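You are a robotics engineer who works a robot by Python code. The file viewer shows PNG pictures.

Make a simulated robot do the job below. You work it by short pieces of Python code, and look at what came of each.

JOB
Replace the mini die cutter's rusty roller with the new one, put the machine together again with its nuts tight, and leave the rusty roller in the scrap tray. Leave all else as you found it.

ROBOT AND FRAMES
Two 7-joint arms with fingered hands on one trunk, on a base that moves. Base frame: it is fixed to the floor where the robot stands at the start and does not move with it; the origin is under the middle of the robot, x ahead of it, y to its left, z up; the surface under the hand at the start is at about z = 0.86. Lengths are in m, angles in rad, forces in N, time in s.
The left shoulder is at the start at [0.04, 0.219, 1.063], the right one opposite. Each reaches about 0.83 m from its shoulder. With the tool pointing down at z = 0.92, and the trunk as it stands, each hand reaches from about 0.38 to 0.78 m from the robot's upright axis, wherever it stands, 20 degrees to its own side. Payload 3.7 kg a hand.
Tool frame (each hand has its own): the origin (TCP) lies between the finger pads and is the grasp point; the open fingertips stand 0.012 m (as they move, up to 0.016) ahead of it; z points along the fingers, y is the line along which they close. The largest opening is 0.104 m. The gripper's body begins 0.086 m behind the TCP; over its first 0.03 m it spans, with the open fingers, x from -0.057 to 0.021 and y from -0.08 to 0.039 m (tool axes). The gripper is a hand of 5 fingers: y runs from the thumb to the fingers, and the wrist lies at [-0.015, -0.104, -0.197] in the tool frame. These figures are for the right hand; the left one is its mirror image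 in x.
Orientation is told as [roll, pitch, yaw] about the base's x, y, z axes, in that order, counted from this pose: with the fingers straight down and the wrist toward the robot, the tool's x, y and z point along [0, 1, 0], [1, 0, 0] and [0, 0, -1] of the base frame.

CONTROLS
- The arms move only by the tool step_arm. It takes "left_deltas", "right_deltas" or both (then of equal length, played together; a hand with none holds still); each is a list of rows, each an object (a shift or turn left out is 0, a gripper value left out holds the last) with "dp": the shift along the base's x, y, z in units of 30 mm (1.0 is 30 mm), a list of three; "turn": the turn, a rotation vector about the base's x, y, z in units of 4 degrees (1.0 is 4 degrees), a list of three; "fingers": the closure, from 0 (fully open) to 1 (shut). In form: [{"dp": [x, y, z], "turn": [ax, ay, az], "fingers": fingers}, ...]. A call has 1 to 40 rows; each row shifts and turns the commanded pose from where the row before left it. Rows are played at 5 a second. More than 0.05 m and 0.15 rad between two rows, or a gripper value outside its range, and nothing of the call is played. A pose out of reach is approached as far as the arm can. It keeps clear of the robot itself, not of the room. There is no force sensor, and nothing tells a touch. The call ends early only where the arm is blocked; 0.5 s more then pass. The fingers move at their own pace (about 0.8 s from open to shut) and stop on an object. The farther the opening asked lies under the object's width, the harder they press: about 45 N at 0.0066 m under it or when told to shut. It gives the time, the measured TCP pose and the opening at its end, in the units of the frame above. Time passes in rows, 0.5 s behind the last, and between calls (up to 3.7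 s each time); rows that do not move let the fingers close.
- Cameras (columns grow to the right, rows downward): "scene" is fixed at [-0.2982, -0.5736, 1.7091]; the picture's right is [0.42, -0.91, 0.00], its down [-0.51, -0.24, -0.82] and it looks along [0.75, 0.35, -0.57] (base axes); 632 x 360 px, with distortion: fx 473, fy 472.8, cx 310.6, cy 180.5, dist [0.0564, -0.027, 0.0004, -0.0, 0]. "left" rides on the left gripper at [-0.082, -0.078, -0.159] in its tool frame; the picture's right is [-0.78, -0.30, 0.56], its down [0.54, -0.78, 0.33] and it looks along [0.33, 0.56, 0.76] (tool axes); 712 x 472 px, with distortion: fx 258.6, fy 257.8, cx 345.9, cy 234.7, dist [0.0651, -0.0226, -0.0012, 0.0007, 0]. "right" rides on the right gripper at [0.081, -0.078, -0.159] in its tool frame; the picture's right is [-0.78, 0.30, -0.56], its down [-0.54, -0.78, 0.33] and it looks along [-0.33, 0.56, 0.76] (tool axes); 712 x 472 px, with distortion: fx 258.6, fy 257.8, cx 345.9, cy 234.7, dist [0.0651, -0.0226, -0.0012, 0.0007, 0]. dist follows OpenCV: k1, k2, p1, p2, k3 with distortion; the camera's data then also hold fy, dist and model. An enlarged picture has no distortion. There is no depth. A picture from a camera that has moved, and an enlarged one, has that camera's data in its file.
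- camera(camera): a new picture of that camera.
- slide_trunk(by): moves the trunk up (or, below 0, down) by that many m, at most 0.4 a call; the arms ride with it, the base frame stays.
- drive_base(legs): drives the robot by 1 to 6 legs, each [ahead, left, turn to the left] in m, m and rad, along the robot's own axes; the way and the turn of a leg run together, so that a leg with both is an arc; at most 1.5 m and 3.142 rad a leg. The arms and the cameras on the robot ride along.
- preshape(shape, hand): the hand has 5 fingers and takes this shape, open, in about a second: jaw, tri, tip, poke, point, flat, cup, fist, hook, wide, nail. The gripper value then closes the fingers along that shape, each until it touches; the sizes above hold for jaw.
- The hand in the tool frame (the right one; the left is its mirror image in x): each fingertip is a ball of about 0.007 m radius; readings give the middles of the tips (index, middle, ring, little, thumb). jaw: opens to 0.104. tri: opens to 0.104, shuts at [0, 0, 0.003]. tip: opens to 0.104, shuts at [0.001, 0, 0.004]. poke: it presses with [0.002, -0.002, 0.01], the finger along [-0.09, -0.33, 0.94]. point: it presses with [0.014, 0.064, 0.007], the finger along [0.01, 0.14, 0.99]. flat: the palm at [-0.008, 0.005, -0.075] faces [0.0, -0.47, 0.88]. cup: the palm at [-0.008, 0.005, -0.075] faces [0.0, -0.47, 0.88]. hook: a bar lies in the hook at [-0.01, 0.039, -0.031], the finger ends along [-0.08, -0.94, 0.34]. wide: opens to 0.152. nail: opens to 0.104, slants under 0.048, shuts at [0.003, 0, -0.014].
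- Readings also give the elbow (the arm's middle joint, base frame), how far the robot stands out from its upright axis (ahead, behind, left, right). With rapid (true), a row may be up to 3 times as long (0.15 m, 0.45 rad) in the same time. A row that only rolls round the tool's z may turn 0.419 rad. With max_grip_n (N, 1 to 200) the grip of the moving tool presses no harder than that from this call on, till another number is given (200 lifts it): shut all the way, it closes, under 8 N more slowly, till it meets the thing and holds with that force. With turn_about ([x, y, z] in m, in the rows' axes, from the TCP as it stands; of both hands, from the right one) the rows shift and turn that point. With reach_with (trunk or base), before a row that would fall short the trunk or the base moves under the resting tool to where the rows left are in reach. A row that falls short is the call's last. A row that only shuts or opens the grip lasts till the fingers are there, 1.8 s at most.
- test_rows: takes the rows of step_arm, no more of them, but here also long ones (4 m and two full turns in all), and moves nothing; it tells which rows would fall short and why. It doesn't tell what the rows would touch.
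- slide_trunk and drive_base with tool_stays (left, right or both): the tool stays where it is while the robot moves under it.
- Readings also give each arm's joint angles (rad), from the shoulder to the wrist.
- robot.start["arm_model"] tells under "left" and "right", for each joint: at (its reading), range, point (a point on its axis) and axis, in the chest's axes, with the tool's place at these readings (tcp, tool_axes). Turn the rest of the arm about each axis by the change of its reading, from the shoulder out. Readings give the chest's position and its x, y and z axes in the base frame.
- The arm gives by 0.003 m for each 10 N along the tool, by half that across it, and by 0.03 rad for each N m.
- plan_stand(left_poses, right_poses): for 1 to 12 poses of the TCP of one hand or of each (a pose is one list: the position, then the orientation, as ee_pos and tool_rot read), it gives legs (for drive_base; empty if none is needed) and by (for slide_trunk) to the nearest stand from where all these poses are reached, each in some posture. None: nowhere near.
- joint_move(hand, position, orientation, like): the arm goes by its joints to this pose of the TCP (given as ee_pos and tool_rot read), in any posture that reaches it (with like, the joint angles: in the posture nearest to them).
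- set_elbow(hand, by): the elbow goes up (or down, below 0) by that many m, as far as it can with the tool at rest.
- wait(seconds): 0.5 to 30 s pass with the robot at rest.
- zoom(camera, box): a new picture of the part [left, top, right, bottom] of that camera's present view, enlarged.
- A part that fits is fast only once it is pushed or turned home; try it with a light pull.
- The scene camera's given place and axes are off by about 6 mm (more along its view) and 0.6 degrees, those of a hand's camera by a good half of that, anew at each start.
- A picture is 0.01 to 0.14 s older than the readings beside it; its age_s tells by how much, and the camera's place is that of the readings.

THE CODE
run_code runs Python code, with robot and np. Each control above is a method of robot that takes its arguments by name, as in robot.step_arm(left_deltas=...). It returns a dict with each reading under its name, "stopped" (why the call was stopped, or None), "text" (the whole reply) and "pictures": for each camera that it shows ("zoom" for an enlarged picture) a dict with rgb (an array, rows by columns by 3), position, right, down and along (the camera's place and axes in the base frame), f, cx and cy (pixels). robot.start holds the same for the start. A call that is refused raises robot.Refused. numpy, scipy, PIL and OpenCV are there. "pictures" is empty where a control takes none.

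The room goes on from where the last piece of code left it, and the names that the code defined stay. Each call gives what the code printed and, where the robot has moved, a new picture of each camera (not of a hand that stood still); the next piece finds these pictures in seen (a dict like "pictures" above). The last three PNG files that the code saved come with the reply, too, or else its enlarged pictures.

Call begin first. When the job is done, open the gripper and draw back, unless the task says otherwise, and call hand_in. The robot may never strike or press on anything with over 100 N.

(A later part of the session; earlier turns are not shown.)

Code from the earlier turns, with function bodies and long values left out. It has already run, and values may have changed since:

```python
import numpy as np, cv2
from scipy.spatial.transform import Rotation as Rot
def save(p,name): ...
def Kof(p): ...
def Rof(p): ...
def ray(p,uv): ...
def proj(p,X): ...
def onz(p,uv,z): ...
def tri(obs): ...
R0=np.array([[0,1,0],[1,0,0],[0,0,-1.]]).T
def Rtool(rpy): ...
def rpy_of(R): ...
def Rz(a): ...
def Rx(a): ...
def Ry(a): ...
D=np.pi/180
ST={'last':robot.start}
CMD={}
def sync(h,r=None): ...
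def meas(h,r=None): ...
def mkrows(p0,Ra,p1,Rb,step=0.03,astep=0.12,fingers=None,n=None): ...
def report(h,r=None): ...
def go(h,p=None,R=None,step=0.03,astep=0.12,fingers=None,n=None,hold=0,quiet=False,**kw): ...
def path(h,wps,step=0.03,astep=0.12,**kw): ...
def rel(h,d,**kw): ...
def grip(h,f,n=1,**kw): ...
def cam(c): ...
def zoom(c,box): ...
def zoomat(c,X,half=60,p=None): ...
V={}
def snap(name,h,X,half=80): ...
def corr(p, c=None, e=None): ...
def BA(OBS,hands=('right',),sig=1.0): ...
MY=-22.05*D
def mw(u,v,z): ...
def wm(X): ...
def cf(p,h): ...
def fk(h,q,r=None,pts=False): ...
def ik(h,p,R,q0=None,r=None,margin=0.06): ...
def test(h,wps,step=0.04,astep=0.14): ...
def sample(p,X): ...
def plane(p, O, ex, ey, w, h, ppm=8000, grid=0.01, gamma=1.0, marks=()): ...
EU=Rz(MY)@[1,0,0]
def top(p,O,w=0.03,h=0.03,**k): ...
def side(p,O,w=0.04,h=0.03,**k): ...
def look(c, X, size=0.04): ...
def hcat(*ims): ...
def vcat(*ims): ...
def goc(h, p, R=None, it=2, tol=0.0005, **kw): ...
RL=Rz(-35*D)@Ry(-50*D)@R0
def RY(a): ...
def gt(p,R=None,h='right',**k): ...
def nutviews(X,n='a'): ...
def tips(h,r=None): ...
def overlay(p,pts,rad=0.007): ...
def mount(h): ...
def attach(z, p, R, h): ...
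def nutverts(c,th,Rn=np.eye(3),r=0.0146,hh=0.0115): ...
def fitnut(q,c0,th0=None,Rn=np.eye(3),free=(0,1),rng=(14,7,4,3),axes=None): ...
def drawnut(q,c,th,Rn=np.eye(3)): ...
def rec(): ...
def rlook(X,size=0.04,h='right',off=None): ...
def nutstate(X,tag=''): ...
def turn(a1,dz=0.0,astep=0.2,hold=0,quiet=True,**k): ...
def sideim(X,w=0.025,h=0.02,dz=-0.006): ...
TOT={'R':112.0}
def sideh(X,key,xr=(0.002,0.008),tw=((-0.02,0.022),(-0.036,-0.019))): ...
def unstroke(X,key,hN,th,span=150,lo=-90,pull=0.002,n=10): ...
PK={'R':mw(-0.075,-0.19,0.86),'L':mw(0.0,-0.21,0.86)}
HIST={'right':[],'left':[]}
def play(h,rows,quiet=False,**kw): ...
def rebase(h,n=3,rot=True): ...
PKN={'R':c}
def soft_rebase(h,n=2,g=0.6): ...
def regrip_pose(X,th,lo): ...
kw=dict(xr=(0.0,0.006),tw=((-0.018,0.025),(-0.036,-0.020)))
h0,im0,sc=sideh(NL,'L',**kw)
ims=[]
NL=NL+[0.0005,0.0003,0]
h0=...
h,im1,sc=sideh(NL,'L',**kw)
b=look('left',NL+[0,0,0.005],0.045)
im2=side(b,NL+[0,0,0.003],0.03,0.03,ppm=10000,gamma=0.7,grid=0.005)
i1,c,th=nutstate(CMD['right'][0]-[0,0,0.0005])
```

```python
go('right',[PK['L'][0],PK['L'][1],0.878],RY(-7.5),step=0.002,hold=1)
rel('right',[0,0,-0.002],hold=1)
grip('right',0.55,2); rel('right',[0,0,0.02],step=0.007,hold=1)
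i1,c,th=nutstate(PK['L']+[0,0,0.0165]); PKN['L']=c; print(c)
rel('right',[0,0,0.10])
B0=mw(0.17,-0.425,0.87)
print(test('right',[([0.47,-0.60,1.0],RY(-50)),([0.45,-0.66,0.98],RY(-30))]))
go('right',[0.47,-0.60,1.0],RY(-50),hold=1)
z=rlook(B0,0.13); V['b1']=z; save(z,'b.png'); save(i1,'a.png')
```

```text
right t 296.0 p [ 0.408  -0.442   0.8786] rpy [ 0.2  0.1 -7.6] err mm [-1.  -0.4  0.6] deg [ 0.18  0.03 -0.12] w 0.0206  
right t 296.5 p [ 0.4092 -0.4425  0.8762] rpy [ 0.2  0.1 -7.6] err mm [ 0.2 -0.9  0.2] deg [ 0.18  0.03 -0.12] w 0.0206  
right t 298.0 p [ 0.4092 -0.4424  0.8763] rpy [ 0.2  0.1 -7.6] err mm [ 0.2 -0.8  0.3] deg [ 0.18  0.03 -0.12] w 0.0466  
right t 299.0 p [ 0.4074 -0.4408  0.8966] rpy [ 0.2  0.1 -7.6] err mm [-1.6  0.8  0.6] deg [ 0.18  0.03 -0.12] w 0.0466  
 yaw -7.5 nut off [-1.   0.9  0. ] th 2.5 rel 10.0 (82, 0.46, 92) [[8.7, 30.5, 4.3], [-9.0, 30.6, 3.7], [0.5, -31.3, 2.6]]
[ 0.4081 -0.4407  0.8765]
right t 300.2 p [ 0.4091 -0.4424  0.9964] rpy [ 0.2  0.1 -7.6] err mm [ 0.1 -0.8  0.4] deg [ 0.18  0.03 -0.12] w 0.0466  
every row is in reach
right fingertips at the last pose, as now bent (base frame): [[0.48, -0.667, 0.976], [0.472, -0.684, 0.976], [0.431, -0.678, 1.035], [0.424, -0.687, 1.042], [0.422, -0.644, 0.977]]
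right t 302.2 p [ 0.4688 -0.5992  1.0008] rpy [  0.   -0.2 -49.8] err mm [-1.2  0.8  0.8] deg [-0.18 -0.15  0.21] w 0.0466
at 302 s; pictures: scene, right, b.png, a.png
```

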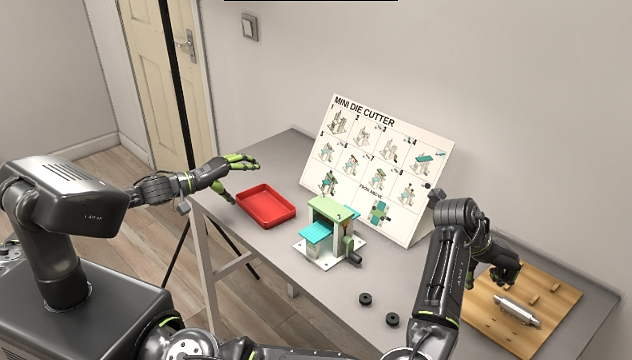

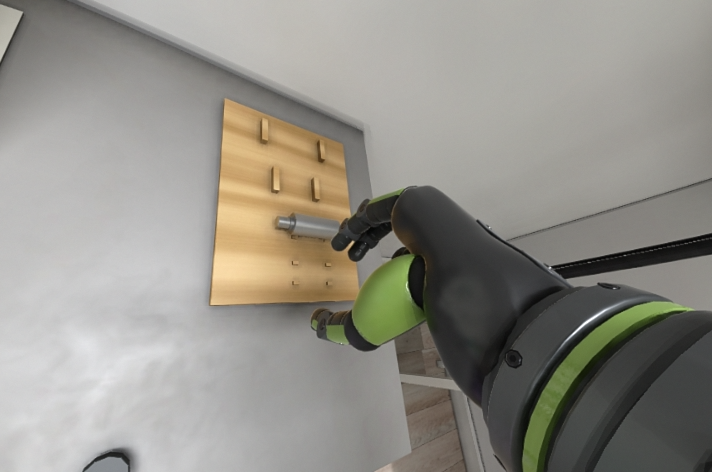

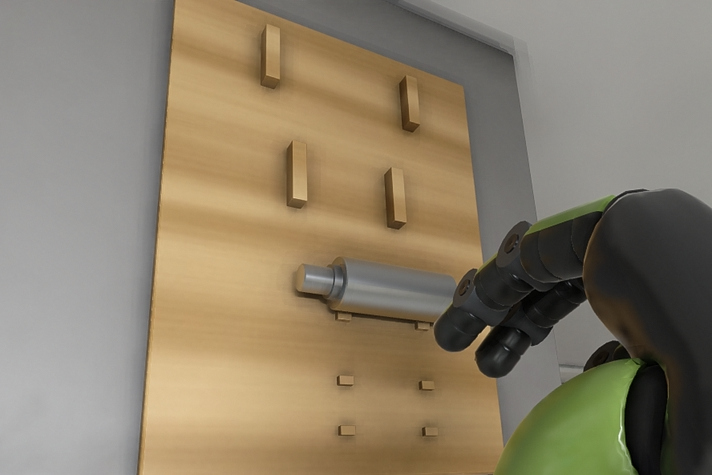

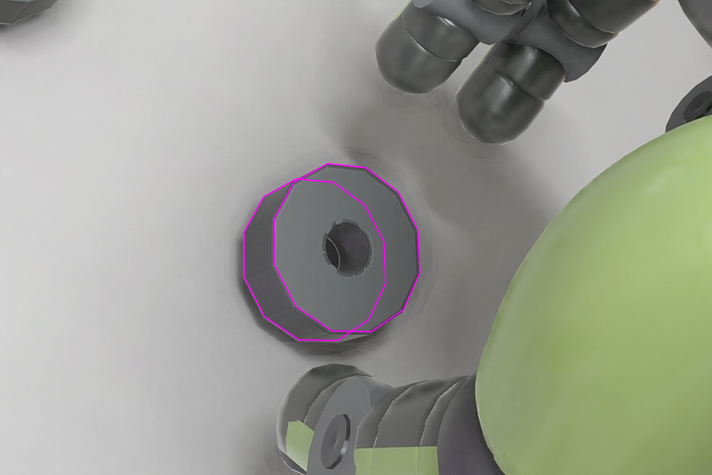

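```python
sb=look('scene',B0,0.12); V['sb']=sb
go('right',[0.42,-0.66,1.0],RY(-22),hold=1); z2=rlook(B0,0.13); V['b2']=z2
def topw(p,u,v,z,w=0.1,h=0.14,ppm=3500,**k): return top(p,mw(u,v,z),w,h,ppm=ppm,**k)
save(hcat(topw(V['b1'],0.17,-0.425,0.878),topw(z2,0.17,-0.425,0.878)),'a.png'); save(z2,'b.png')
yaw=MY
poses=[[*mw(0,0,0.99),0,0,yaw],[*mw(0,0,1.05),0,0,yaw],[*mw(0,0,0.955),0,0,yaw],[*mw(0.27,-0.425,0.89),0,0,yaw],[*mw(0.27,-0.425,0.97),0,0,yaw],[*mw(0.13,-0.425,0.89),0,0,yaw]]
poses=[[float(x) for x in p] for p in poses]
print(robot.plan_stand(right_poses=poses)['text'])
print(robot.plan_stand(right_poses=poses+[[*map(float,mw(-0.03,0.22,0.90)),0,0,0.3]])['text'])
print(ST['last']['text'])
```

```text
right t 303.6 p [ 0.4198 -0.6607  1.0003] rpy [  0.   -0.3 -21.9] err mm [-0.2 -0.7  0.3] deg [-0.13 -0.32  0.11] w 0.0466  
legs: [[0.225, -0.15, 0.0]]
by: 0.0
legs: [[0.15, -0.15, 0.0], [0.0, 0.0, 0.262]]
by: 0.0
time_s: 303.6
left_ee_pos: [0.5801, 0.0313, 0.9914]
left_tool_rot: [-0.001, -0.874, -0.615]
left_gripper_width: 0.1039
left_shape: jaw
left_fingertips: [[-0.0064, 0.0571, 0.0037], [0.0113, 0.0589, 0.0041], [0.0279, 0.0603, -0.0007], [0.0428, 0.0578, -0.0183], [-0.0008, -0.059, 0.0026]]
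left_joint angles: [1.121, 0.724, -1.072, 1.963, 0.311, -0.606, 0.951]
left_elbow: [0.2709, 0.4169, 0.9588]
right_ee_pos: [0.4198, -0.6607, 1.0003]
right_tool_rot: [0.0, -0.006, -0.382]
right_gripper_width: 0.0466
right_shape: tri
right_fingertips: [[0.0087, 0.0305, 0.0043], [-0.009, 0.0306, 0.0037], [-0.0255, -0.0073, -0.0546], [-0.0358, -0.0076, -0.0626], [0.0005, -0.0313, 0.0026]]
right_joint angles: [2.053, 1.534, -1.581, 1.265, 1.384, -1.372, 0.073]
right_elbow: [0.0683, -0.5326, 1.0739]
right joints allow a turn about the tool's z of: [2.094, -0.873]
trunk travel left (down, up): [-0.295, 0.176]
robot x, y, heading: [-0.0039, -0.0013, -0.007]
stands out: [0.639, 0.401, 0.488, 0.727]
chest position: [0.0013, -0.0028, 1.0591]
chest axes: [[1.0, 0.0, -0.0009], [0.0, 1.0, 0.002], [0.0009, -0.002, 1.0]]
at 304 s; pictures: scene, right, a.png, b.png
```

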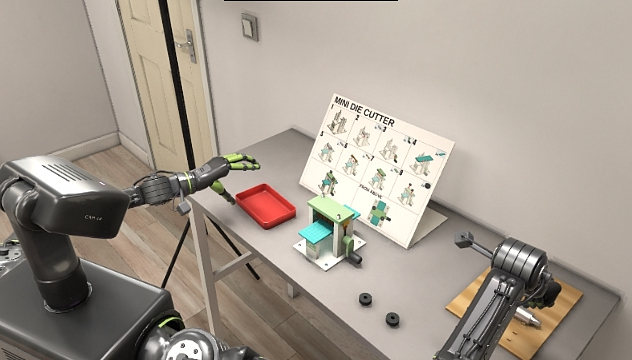

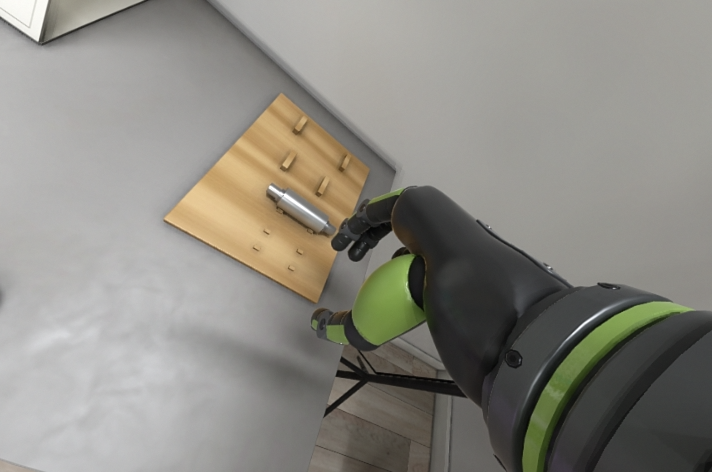

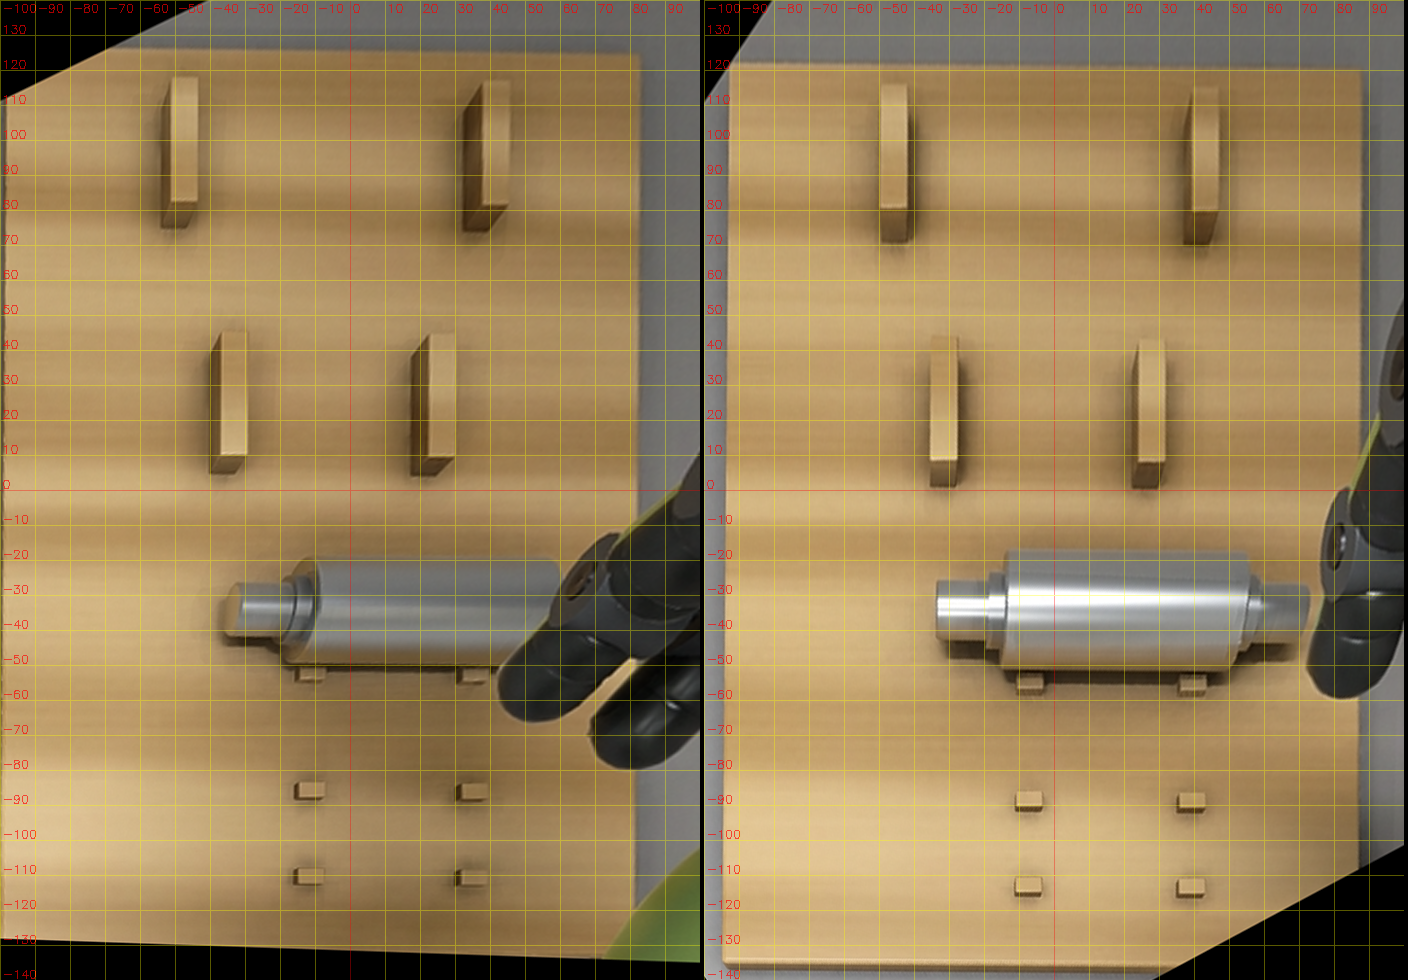

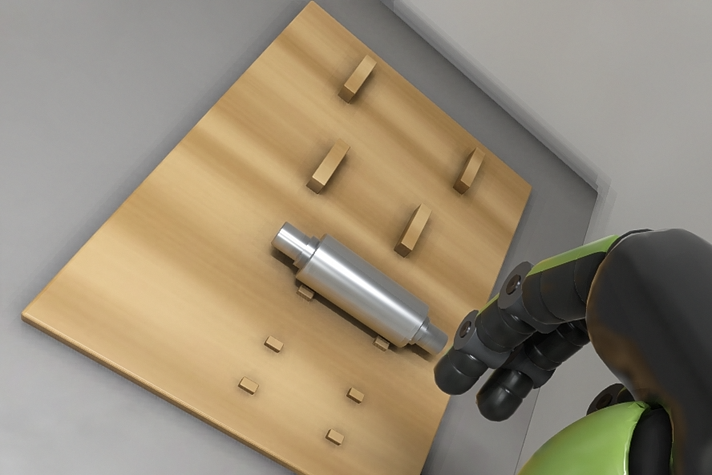

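```python
go('right',[0.40,-0.50,1.05],RY(0))
Rb=Rz(70*D)@R0
print(test('right',[([0.33,-0.45,1.05],Rb),([0.33,-0.45,1.05],Rz(90*D)@Ry(-30*D)@R0)]))
go('right',[0.33,-0.45,1.05],Rb)
go('right',[0.33,-0.45,1.05],Rz(90*D)@Ry(-30*D)@R0,hold=1)
V['body']=cf(cam('right'),'right')
```

```text
right t 305.3 p [ 0.3973 -0.4989  1.0501] rpy [ 0.  -0.1 -0.1] err mm [-2.7  1.1  0.1] deg [-0.   -0.11 -0.06] w 0.0466  
every row is in reach
right fingertips at the last pose, as now bent (base frame): [[0.32, -0.422, 1.062], [0.338, -0.421, 1.062], [0.354, -0.484, 1.094], [0.365, -0.488, 1.1], [0.33, -0.476, 1.032]]
right t 307.8 p [ 0.3289 -0.4495  1.0498] rpy [-0.4 -0.2 70.2] err mm [-1.1  0.5 -0.2] deg [ 0.08 -0.46  0.24] w 0.0466  
right t 309.7 p [ 0.3284 -0.4498  1.0503] rpy [ -0.2 -30.3  90. ] err mm [-1.6  0.2  0.3] deg [ 0.31 -0.15 -0.07] w 0.0466
at 310 s; pictures: scene, right
```

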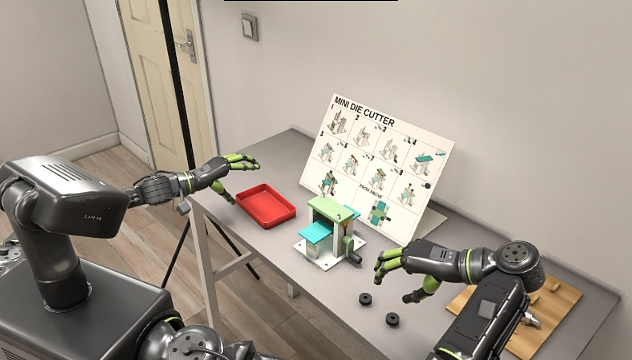

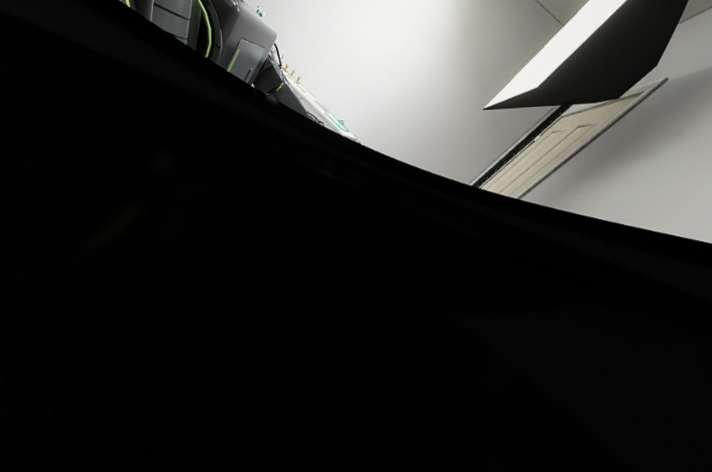

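```python
go('right',[0.33,-0.45,1.05],Rz(70*D)@R0)
go('right',[0.33,-0.42,1.05],Rz(55*D)@R0,hold=1)
V['body']=cf(cam('right'),'right'); print(ST['last']['text'])
```

```text
right t 311.3 p [ 0.3287 -0.4493  1.0505] rpy [-0.1 -0.2 70.1] err mm [-1.3  0.7  0.5] deg [ 0.12 -0.17  0.07] w 0.0466  
right t 312.4 p [ 0.3295 -0.4216  1.0504] rpy [-0.1 -0.5 55.1] err mm [-0.5 -1.6  0.4] deg [ 0.34 -0.31  0.06] w 0.0466  
time_s: 312.4
left_ee_pos: [0.58, 0.0315, 0.9914]
left_tool_rot: [0.0, -0.873, -0.617]
left_gripper_width: 0.1039
left_shape: jaw
left_fingertips: [[-0.0064, 0.0571, 0.0037], [0.0113, 0.0589, 0.0041], [0.0279, 0.0603, -0.0007], [0.0428, 0.0578, -0.0183], [-0.0008, -0.059, 0.0026]]
left_joint angles: [1.121, 0.723, -1.072, 1.963, 0.309, -0.607, 0.951]
left_elbow: [0.2709, 0.4169, 0.9588]
right_ee_pos: [0.3295, -0.4216, 1.0504]
right_tool_rot: [-0.001, -0.008, 0.961]
right_gripper_width: 0.0466
right_shape: tri
right_fingertips: [[0.0087, 0.0305, 0.0043], [-0.009, 0.0306, 0.0037], [-0.0255, -0.0073, -0.0546], [-0.0358, -0.0076, -0.0626], [0.0005, -0.0313, 0.0026]]
right_joint angles: [1.93, 1.592, -1.265, 1.737, 2.131, -1.71, -0.6]
right_elbow: [0.0485, -0.5365, 1.0671]
right joints allow a turn about the tool's z of: [1.571, -0.698]
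trunk travel left (down, up): [-0.296, 0.176]
robot x, y, heading: [-0.0039, -0.0013, -0.007]
stands out: [0.639, 0.401, 0.488, 0.598]
chest position: [0.0008, -0.0015, 1.0591]
chest axes: [[1.0, 0.0, -0.0009], [0.0, 1.0, 0.0014], [0.0009, -0.0014, 1.0]]
at 312 s; pictures: scene, right
```

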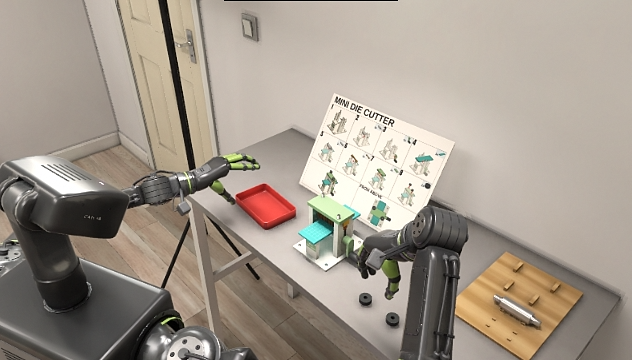

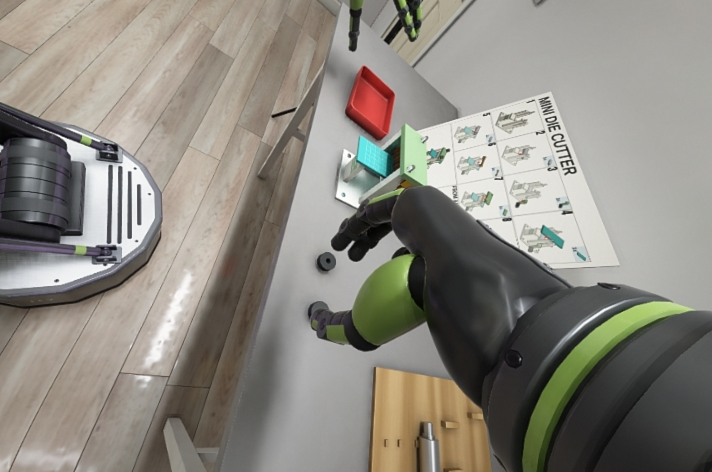

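```python
q=V['body']; print('base front',onz(q,(162,205),0.2),onz(q,(130,275),0.2),'leg',wm(onz(q,(166,420),0.0)),wm(onz(q,(260,178),0.0)))
def fake(x,y,hd,z=1.06): return {'chest axes':Rz(hd).T.tolist(),'chest position':[x+0.005,y,z]}
qs=np.array([1.689,0.867,-0.909,1.726,1.262,-1.848,0.702])
T=dict(m_lo=(mw(0,0,0.955),-22),m_hi=(mw(0,0,1.06),-22),far=(mw(0.267,-0.4235,0.885),-22),far_hi=(mw(0.267,-0.4235,0.96),-22),near=(mw(0.195,-0.4235,0.885),-22),rol=(mw(0.136,-0.4445,0.885),-22),tray=(mw(-0.025,0.23,0.89),20),tray2=(mw(-0.025,0.23,0.89),-22))
for (u,v,hd) in [(-0.45,-0.17,-10),(-0.45,-0.17,0),(-0.45,-0.17,-22),(-0.46,-0.12,-10),(-0.47,-0.2,-10),(-0.48,-0.17,-10),(-0.43,-0.12,-10)]:
    P_=mw(u,v,0); r=fake(P_[0],P_[1],hd*D); out=[]
    for n,(p,y) in T.items():
        qq,ep,er=ik('right',p,RY(y),qs,r); out.append('%s %.0f/%.0f e%.2f'%(n,ep*1000,er/D,qq[3]))
    print((u,v,hd),P_[:2],out)
```

```text
base front [0.2564 0.0207 0.2   ] [ 0.176  -0.2163  0.2   ] leg [-0.1198 -0.5353  0.    ] [-0.0979  0.5231  0.    ]
(-0.45, -0.17, -10) [ 0.099  -0.2081] ['m_lo 0/0 e1.62', 'm_hi 0/0 e1.46', 'far 0/0 e1.18', 'far_hi 0/0 e1.12', 'near 0/0 e1.58', 'rol 0/0 e1.83', 'tray 9/10 e1.04', 'tray2 21/24 e1.13']
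(-0.45, -0.17, 0) [ 0.099  -0.2081] ['m_lo 0/0 e1.77', 'm_hi 0/0 e1.61', 'far 0/0 e1.37', 'far_hi 0/0 e1.32', 'near 0/0 e1.73', 'rol 0/0 e1.95', 'tray 0/0 e0.98', 'tray2 9/11 e0.98']
(-0.45, -0.17, -22) [ 0.099  -0.2081] ['m_lo 0/0 e1.43', 'm_hi 0/0 e1.26', 'far 0/0 e0.85', 'far_hi 0/0 e0.78', 'near 0/0 e1.36', 'rol 0/0 e1.64', 'tray 33/27 e1.20', 'tray2 43/39 e1.26']
(-0.46, -0.12, -10) [ 0.1085 -0.158 ] ['m_lo 0/0 e1.77', 'm_hi 0/0 e1.61', 'far 0/0 e1.05', 'far_hi 0/0 e0.99', 'near 0/0 e1.48', 'rol 0/0 e1.73', 'tray 0/0 e1.04', 'tray2 11/13 e1.12']
(-0.47, -0.2, -10) [ 0.0692 -0.2284] ['m_lo 0/0 e1.44', 'm_hi 0/0 e1.27', 'far 0/0 e1.06', 'far_hi 0/0 e1.00', 'near 0/0 e1.50', 'rol 0/0 e1.77', 'tray 18/17 e0.98', 'tray2 29/31 e1.06']
(-0.48, -0.17, -10) [ 0.0712 -0.1969] ['m_lo 0/0 e1.53', 'm_hi 0/0 e1.36', 'far 0/0 e0.96', 'far_hi 0/0 e0.90', 'near 0/0 e1.43', 'rol 0/0 e1.70', 'tray 10/11 e0.95', 'tray2 21/24 e1.05']
(-0.43, -0.12, -10) [ 0.1363 -0.1693] ['m_lo 0/0 e1.85', 'm_hi 0/0 e1.69', 'far 0/0 e1.25', 'far_hi 0/0 e1.20', 'near 0/0 e1.63', 'rol 0/0 e1.85', 'tray 0/0 e1.15', 'tray2 11/14 e1.21']
at 312 s; pictures: none, as the robot has not moved
```

```python
r=fake(0.11,-0.15,0); print([ (n,np.round(ik('right',p,RY(y),qs,r)[1]*1000),np.round(ik('right',p,RY(y),qs,r)[0][3],2)) for n,(p,y) in T.items()])
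go('right',[0.38,-0.36,1.08],RY(-10))
go('left',[0.47,0.20,1.05],RL)
r=robot.drive_base(legs=[[0.0,-0.15,0.0],[0.114,0.0,0.0]]); ST['last']=r; print(r['text'])
sync('left'); sync('right'); HIST={'right':[],'left':[]}
```

```text
[('m_lo', np.float64(0.0), np.float64(1.94)), ('m_hi', np.float64(0.0), np.float64(1.78)), ('far', np.float64(0.0), np.float64(1.22)), ('far_hi', np.float64(0.0), np.float64(1.17)), ('near', np.float64(0.0), np.float64(1.6)), ('rol', np.float64(0.0), np.float64(1.82)), ('tray', np.float64(0.0), np.float64(1.3)), ('tray2', np.float64(0.0), np.float64(1.01))]
right t 314.9 p [ 0.3796 -0.3598  1.0808] rpy [  0.1  -0.2 -10. ] err mm [-0.4  0.2  0.8] deg [ 0.07 -0.25  0.03] w 0.0466  
left t 316.9 p [0.468  0.2019 1.0539] rpy [ -0.1 -50.2 -35.2] err mm [-2.   1.9  3.9] deg [-0.17 -0.18 -0.22] w 0.1039  
time_s: 319.5
left_ee_pos: [0.5835, 0.0524, 1.0527]
left_tool_rot: [-0.001, -0.873, -0.613]
left_gripper_width: 0.1039
left_shape: jaw
left_fingertips: [[-0.0064, 0.0571, 0.0037], [0.0113, 0.0589, 0.0041], [0.0279, 0.0603, -0.0007], [0.0428, 0.0578, -0.0183], [-0.0008, -0.059, 0.0026]]
left_joint angles: [1.21, 1.491, -1.031, 2.293, 0.909, -0.278, 0.749]
left_elbow: [0.1978, 0.3832, 1.0535]
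right_ee_pos: [0.492, -0.5098, 1.0815]
right_tool_rot: [-0.005, -0.001, -0.17]
right_gripper_width: 0.0466
right_shape: tri
right_fingertips: [[0.0087, 0.0305, 0.0043], [-0.009, 0.0306, 0.0037], [-0.0255, -0.0073, -0.0546], [-0.0358, -0.0076, -0.0626], [0.0005, -0.0313, 0.0026]]
right_joint angles: [2.014, 1.365, -1.22, 2.066, 1.529, -1.796, 0.817]
right_elbow: [0.2269, -0.6782, 1.1025]
trunk travel left (down, up): [-0.296, 0.175]
robot x, y, heading: [0.1162, -0.1488, -0.0]
stands out: [0.529, 0.4, 0.602, 0.595]
chest position: [0.1161, -0.1503, 1.0585]
chest axes: [[1.0, -0.0002, -0.0013], [0.0002, 1.0, 0.0], [0.0013, 0.0, 1.0]]
at 320 s; pictures: scene, right, left
```

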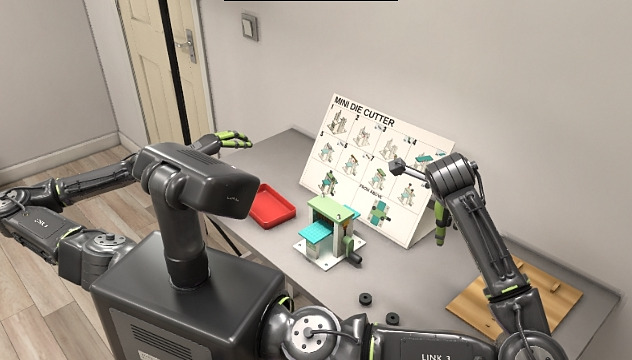

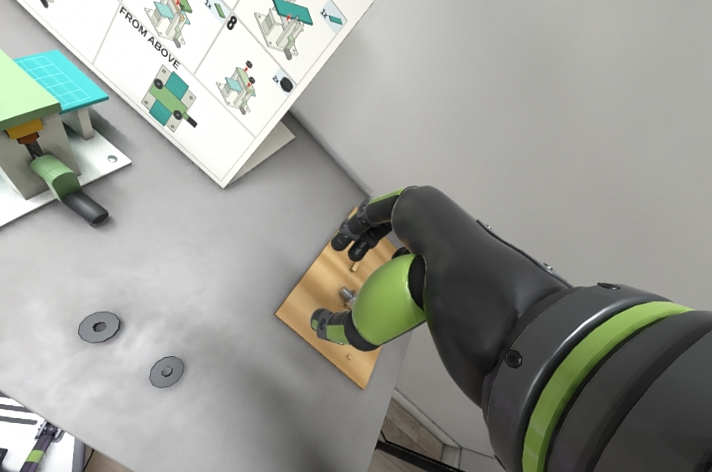

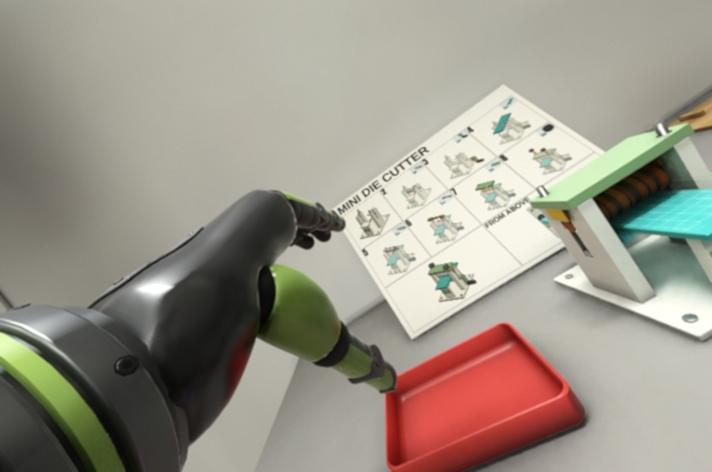

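```python
go('left',[0.58,0.03,0.99],RL,hold=1)
RM=Rz(MY)@R0
go('right',mw(-0.03,-0.06,1.08),RM,fingers=0.22,hold=1)
go('right',mw(0,0,1.05),RM,hold=1)
go('right',mw(0,0,1.03),RM,hold=1); rebase('right',3)
go('right',mw(0,0,1.02),RM,hold=1)
a=rlook(mw(0,0,0.989),0.075); V['p1']=a
b=look('left',mw(0,0,0.98),0.07)
save(topw(a,0,0,0.989,w=0.07,h=0.045,ppm=9000,marks=[(-0.0449,0.0172,0.0047),(0.0449,-0.0172,0.0047)]),'a.png'); save(side(b,mw(0,0,0.98),0.07,0.05,ppm=8000),'b.png')
```

```text
left t 321.3 p [0.5799 0.0271 0.9881] rpy [ -0.1 -50.2 -35.2] err mm [-0.1 -2.9 -1.9] deg [-0.14 -0.14 -0.22] w 0.1039  
right t 324.5 p [ 0.5289 -0.2658  1.0794] rpy [  0.1  -0.2 -22.1] err mm [-0.7 -2.  -0.6] deg [ 0.04 -0.2  -0.01] w 0.0824  
right t 326.0 p [ 0.5809 -0.221   1.0485] rpy [  0.1  -0.2 -22.2] err mm [ 1.  -1.5 -1.5] deg [ 0.04 -0.2  -0.12] w 0.0824  
right t 326.5 p [ 0.5799 -0.2211  1.0273] rpy [  0.1  -0.2 -22.1] err mm [ 0.  -1.6 -2.7] deg [ 0.04 -0.2  -0.01] w 0.0824  
rebase [ 0.1 -1.7 -1.6] [ 0.04 -0.2  -0.05] sd [0.7 0.2 0.9]
right t 327.1 p [ 0.5805 -0.2192  1.021 ] rpy [  0.1  -0.2 -22.2] err mm [0.6 0.3 1. ] deg [ 0.04 -0.2  -0.12] w 0.0824
at 327 s; pictures: scene, right, left, a.png, b.png
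```

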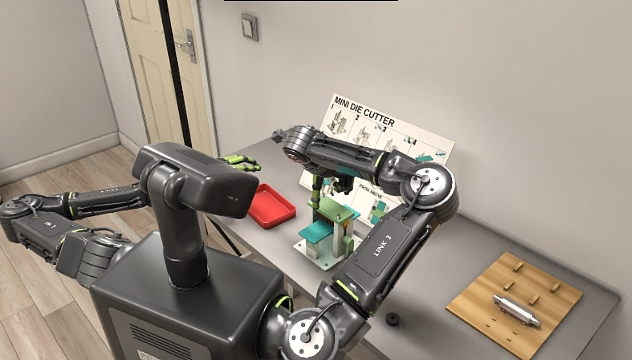

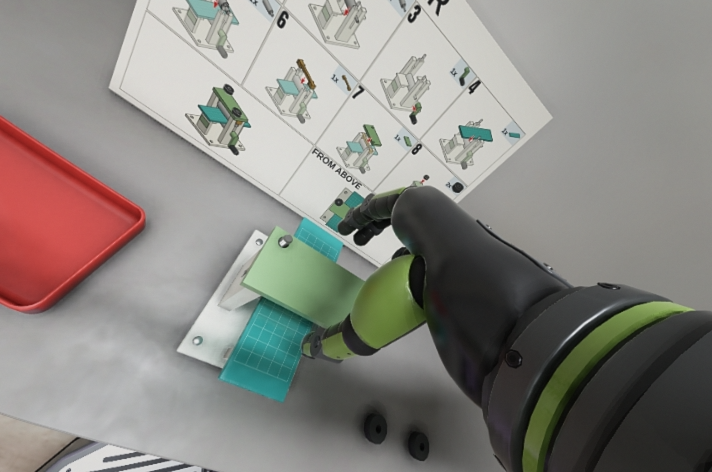

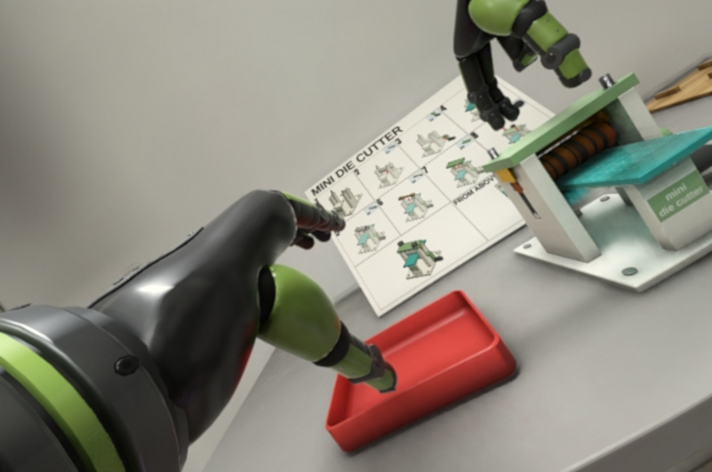

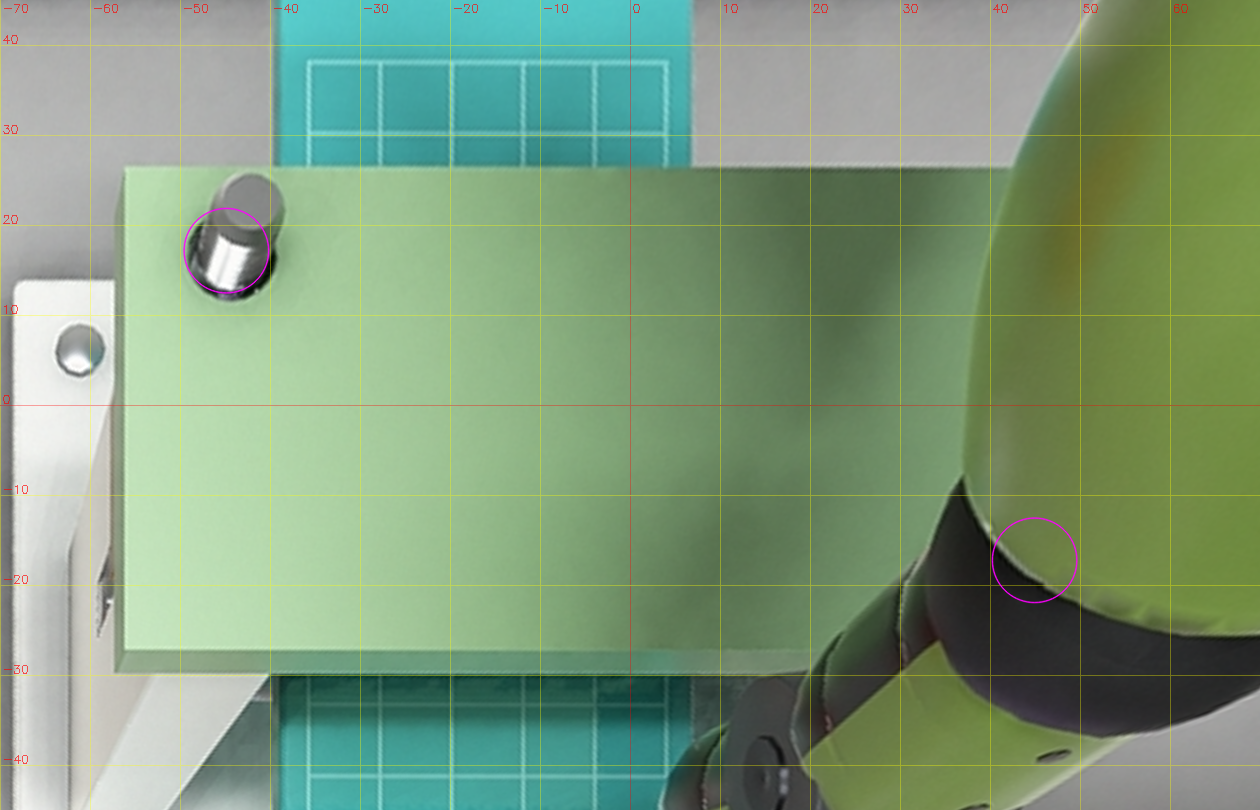

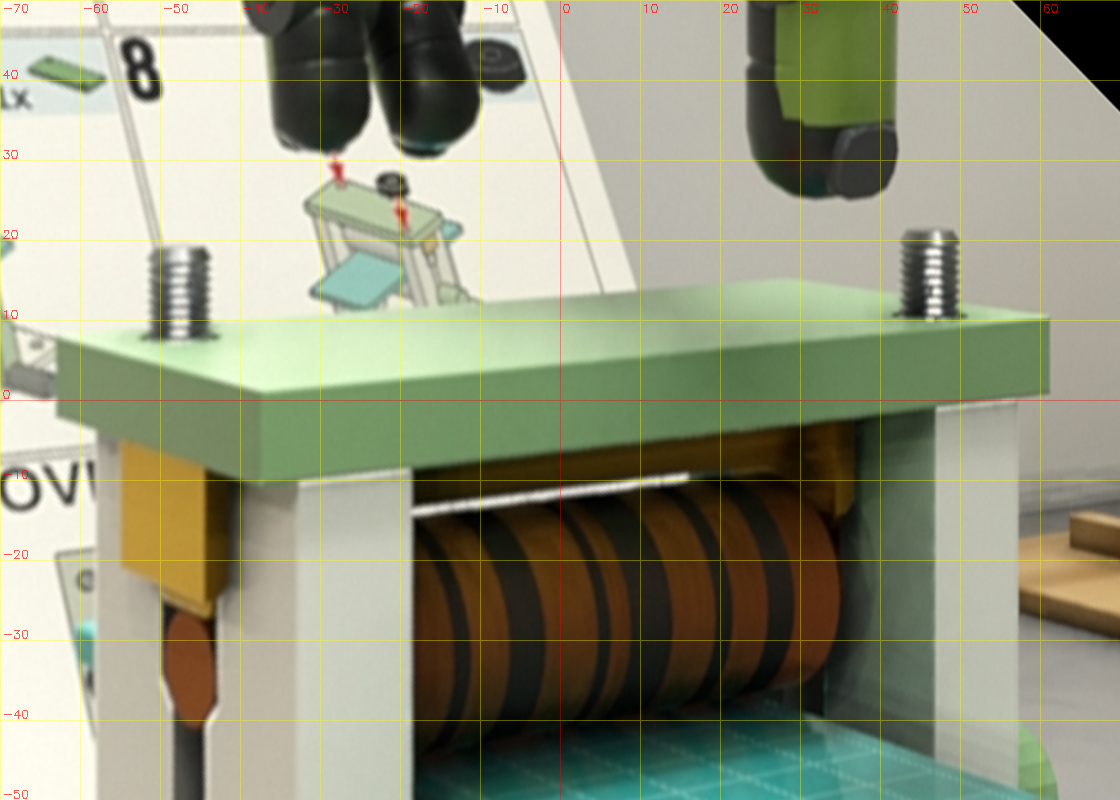

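```python
go('right',mw(-0.0004,-0.0005,0.9885),RM,step=0.008,hold=1)
grip('right',1.0,1,max_grip_n=14); print(ST['last']['right_fingertips'])
def plateviews(zp,n='a'):
    a=rlook(mw(0,0.01,zp),0.075); b=look('left',mw(0,0,0.99),0.07)
    save(vcat(topw(a,0,0,zp,w=0.07,h=0.04,ppm=8000,marks=[(-0.0449,0.0172,0.0047),(0.0449,-0.0172,0.0047)]),side(b,mw(0,0,0.99),0.07,0.04,ppm=8000)),n+'.png'); return a,b
V['pg'],_=plateviews(0.989,'a'); PLATE_GRIP=[CMD['right'][0].copy(),CMD['right'][1].copy()]
rel('right',[0,0,0.005],step=0.001,hold=1)
plateviews(0.994,'b');
```

```text
right t 328.3 p [ 0.5803 -0.2182  0.9896] rpy [  0.1  -0.2 -22.2] err mm [1.  1.6 1.1] deg [ 0.04 -0.2  -0.12] w 0.0824  
right t 330.6 p [ 0.581  -0.2195  0.9894] rpy [  0.2  -0.2 -22.1] err mm [1.7 0.3 0.9] deg [ 0.15 -0.25 -0.01] w 0.047  
[[0.0082, 0.0305, 0.0045], [-0.0088, 0.029, 0.004], [-0.0252, -0.0064, -0.0612], [-0.0358, -0.0067, -0.0673], [-0.0001, -0.0337, 0.0037]]
right t 332.0 p [ 0.5802 -0.2195  0.9926] rpy [  0.1  -0.1 -22.2] err mm [ 0.9  0.3 -0.9] deg [ 0.08 -0.1  -0.12] w 0.0467
at 332 s; pictures: scene, right, a.png, b.png
```

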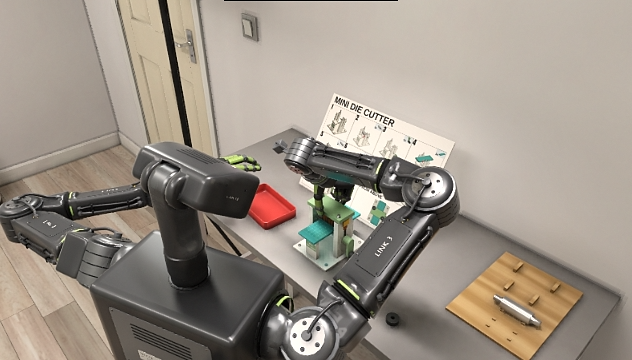

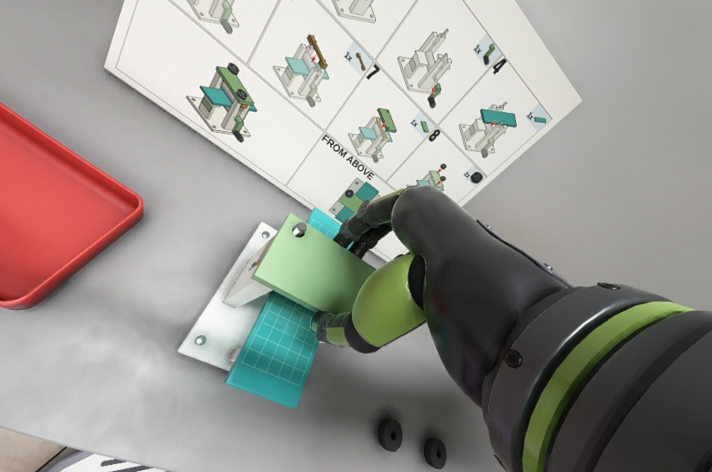

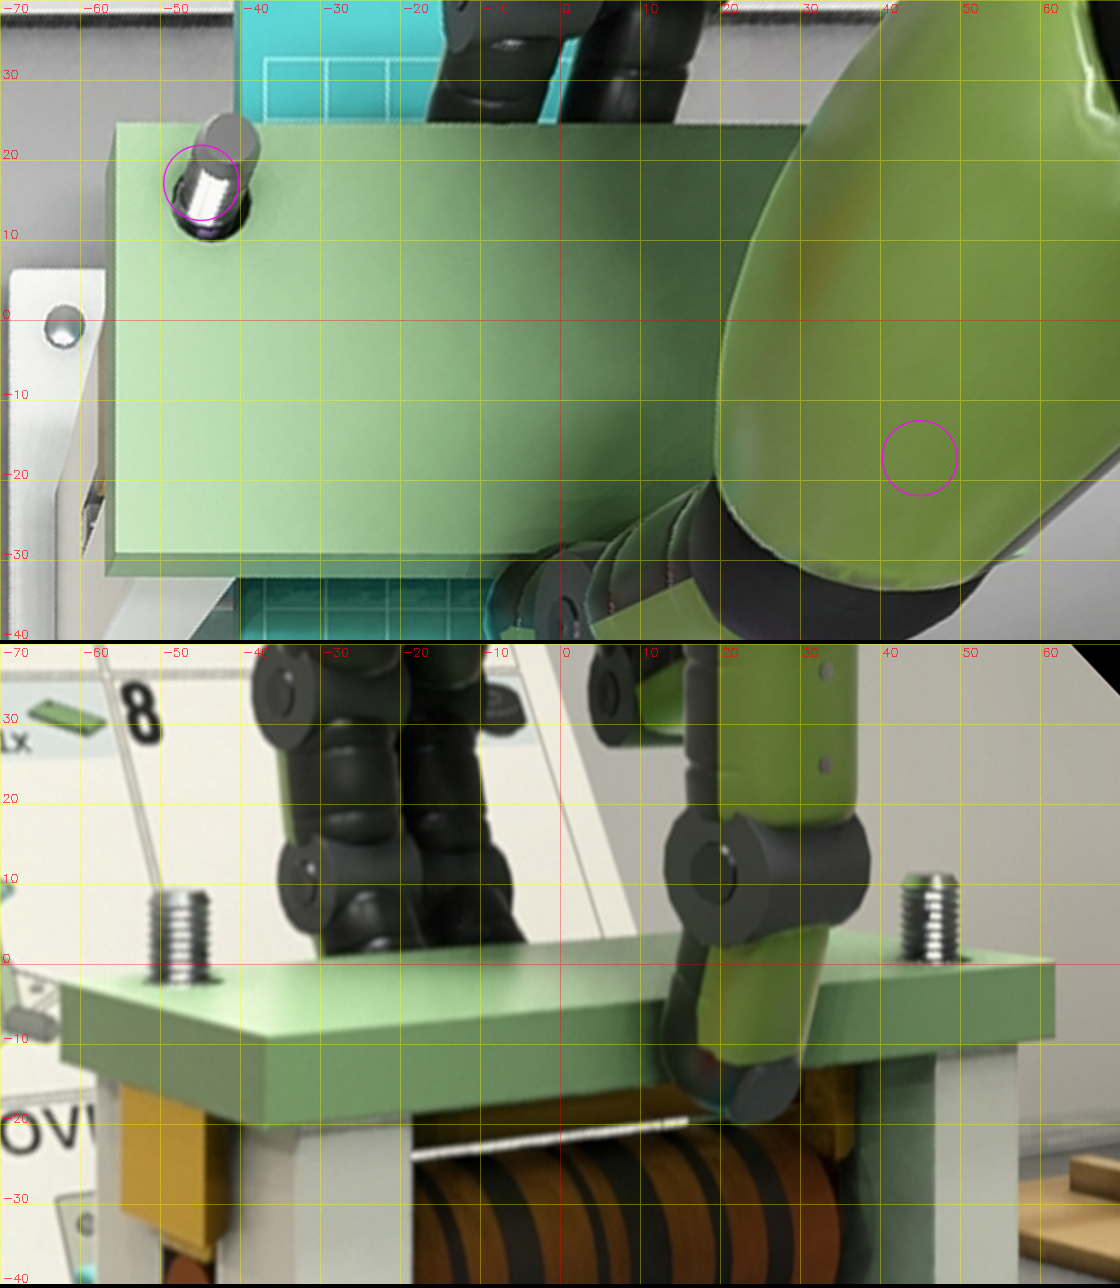

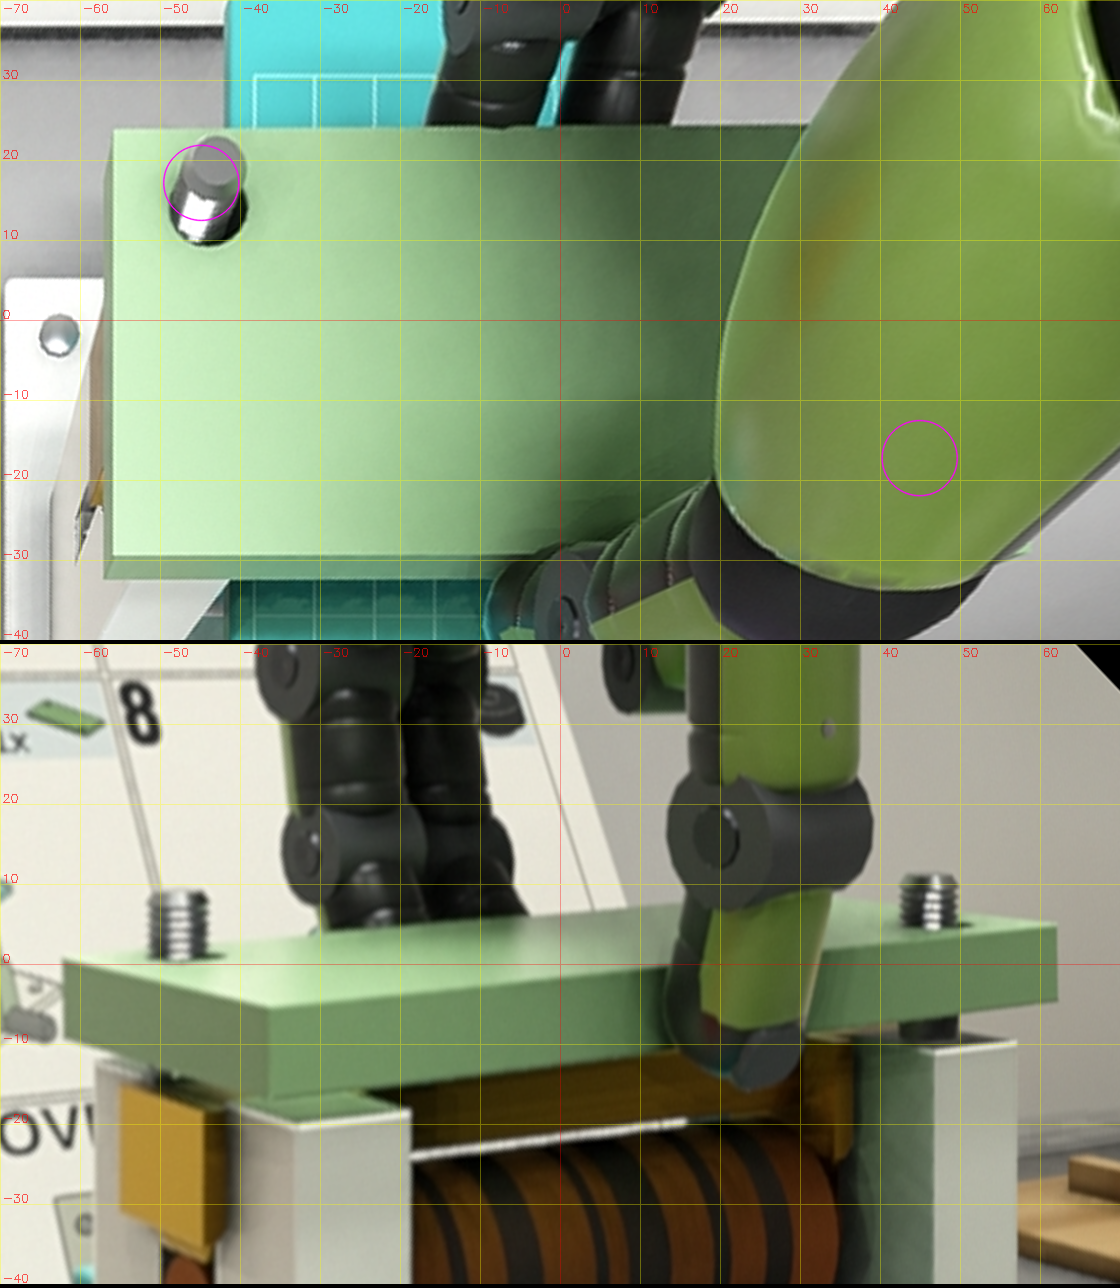

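```python
rel('right',0.0015*EU,hold=1)
rel('right',[0,0,0.006],step=0.001,hold=1)
plateviews(1.000,'a');
```

```text
right t 332.7 p [ 0.5818 -0.2198  0.9931] rpy [  0.   -0.1 -22.1] err mm [ 1.1  0.6 -0.4] deg [-0.02 -0.05 -0.01] w 0.0463  
right t 334.3 p [ 0.5817 -0.2195  0.9996] rpy [  0.   -0.1 -22.1] err mm [1.  0.9 0.1] deg [-0.02 -0.05 -0.01] w 0.0462
at 334 s; pictures: scene, right, a.png
```

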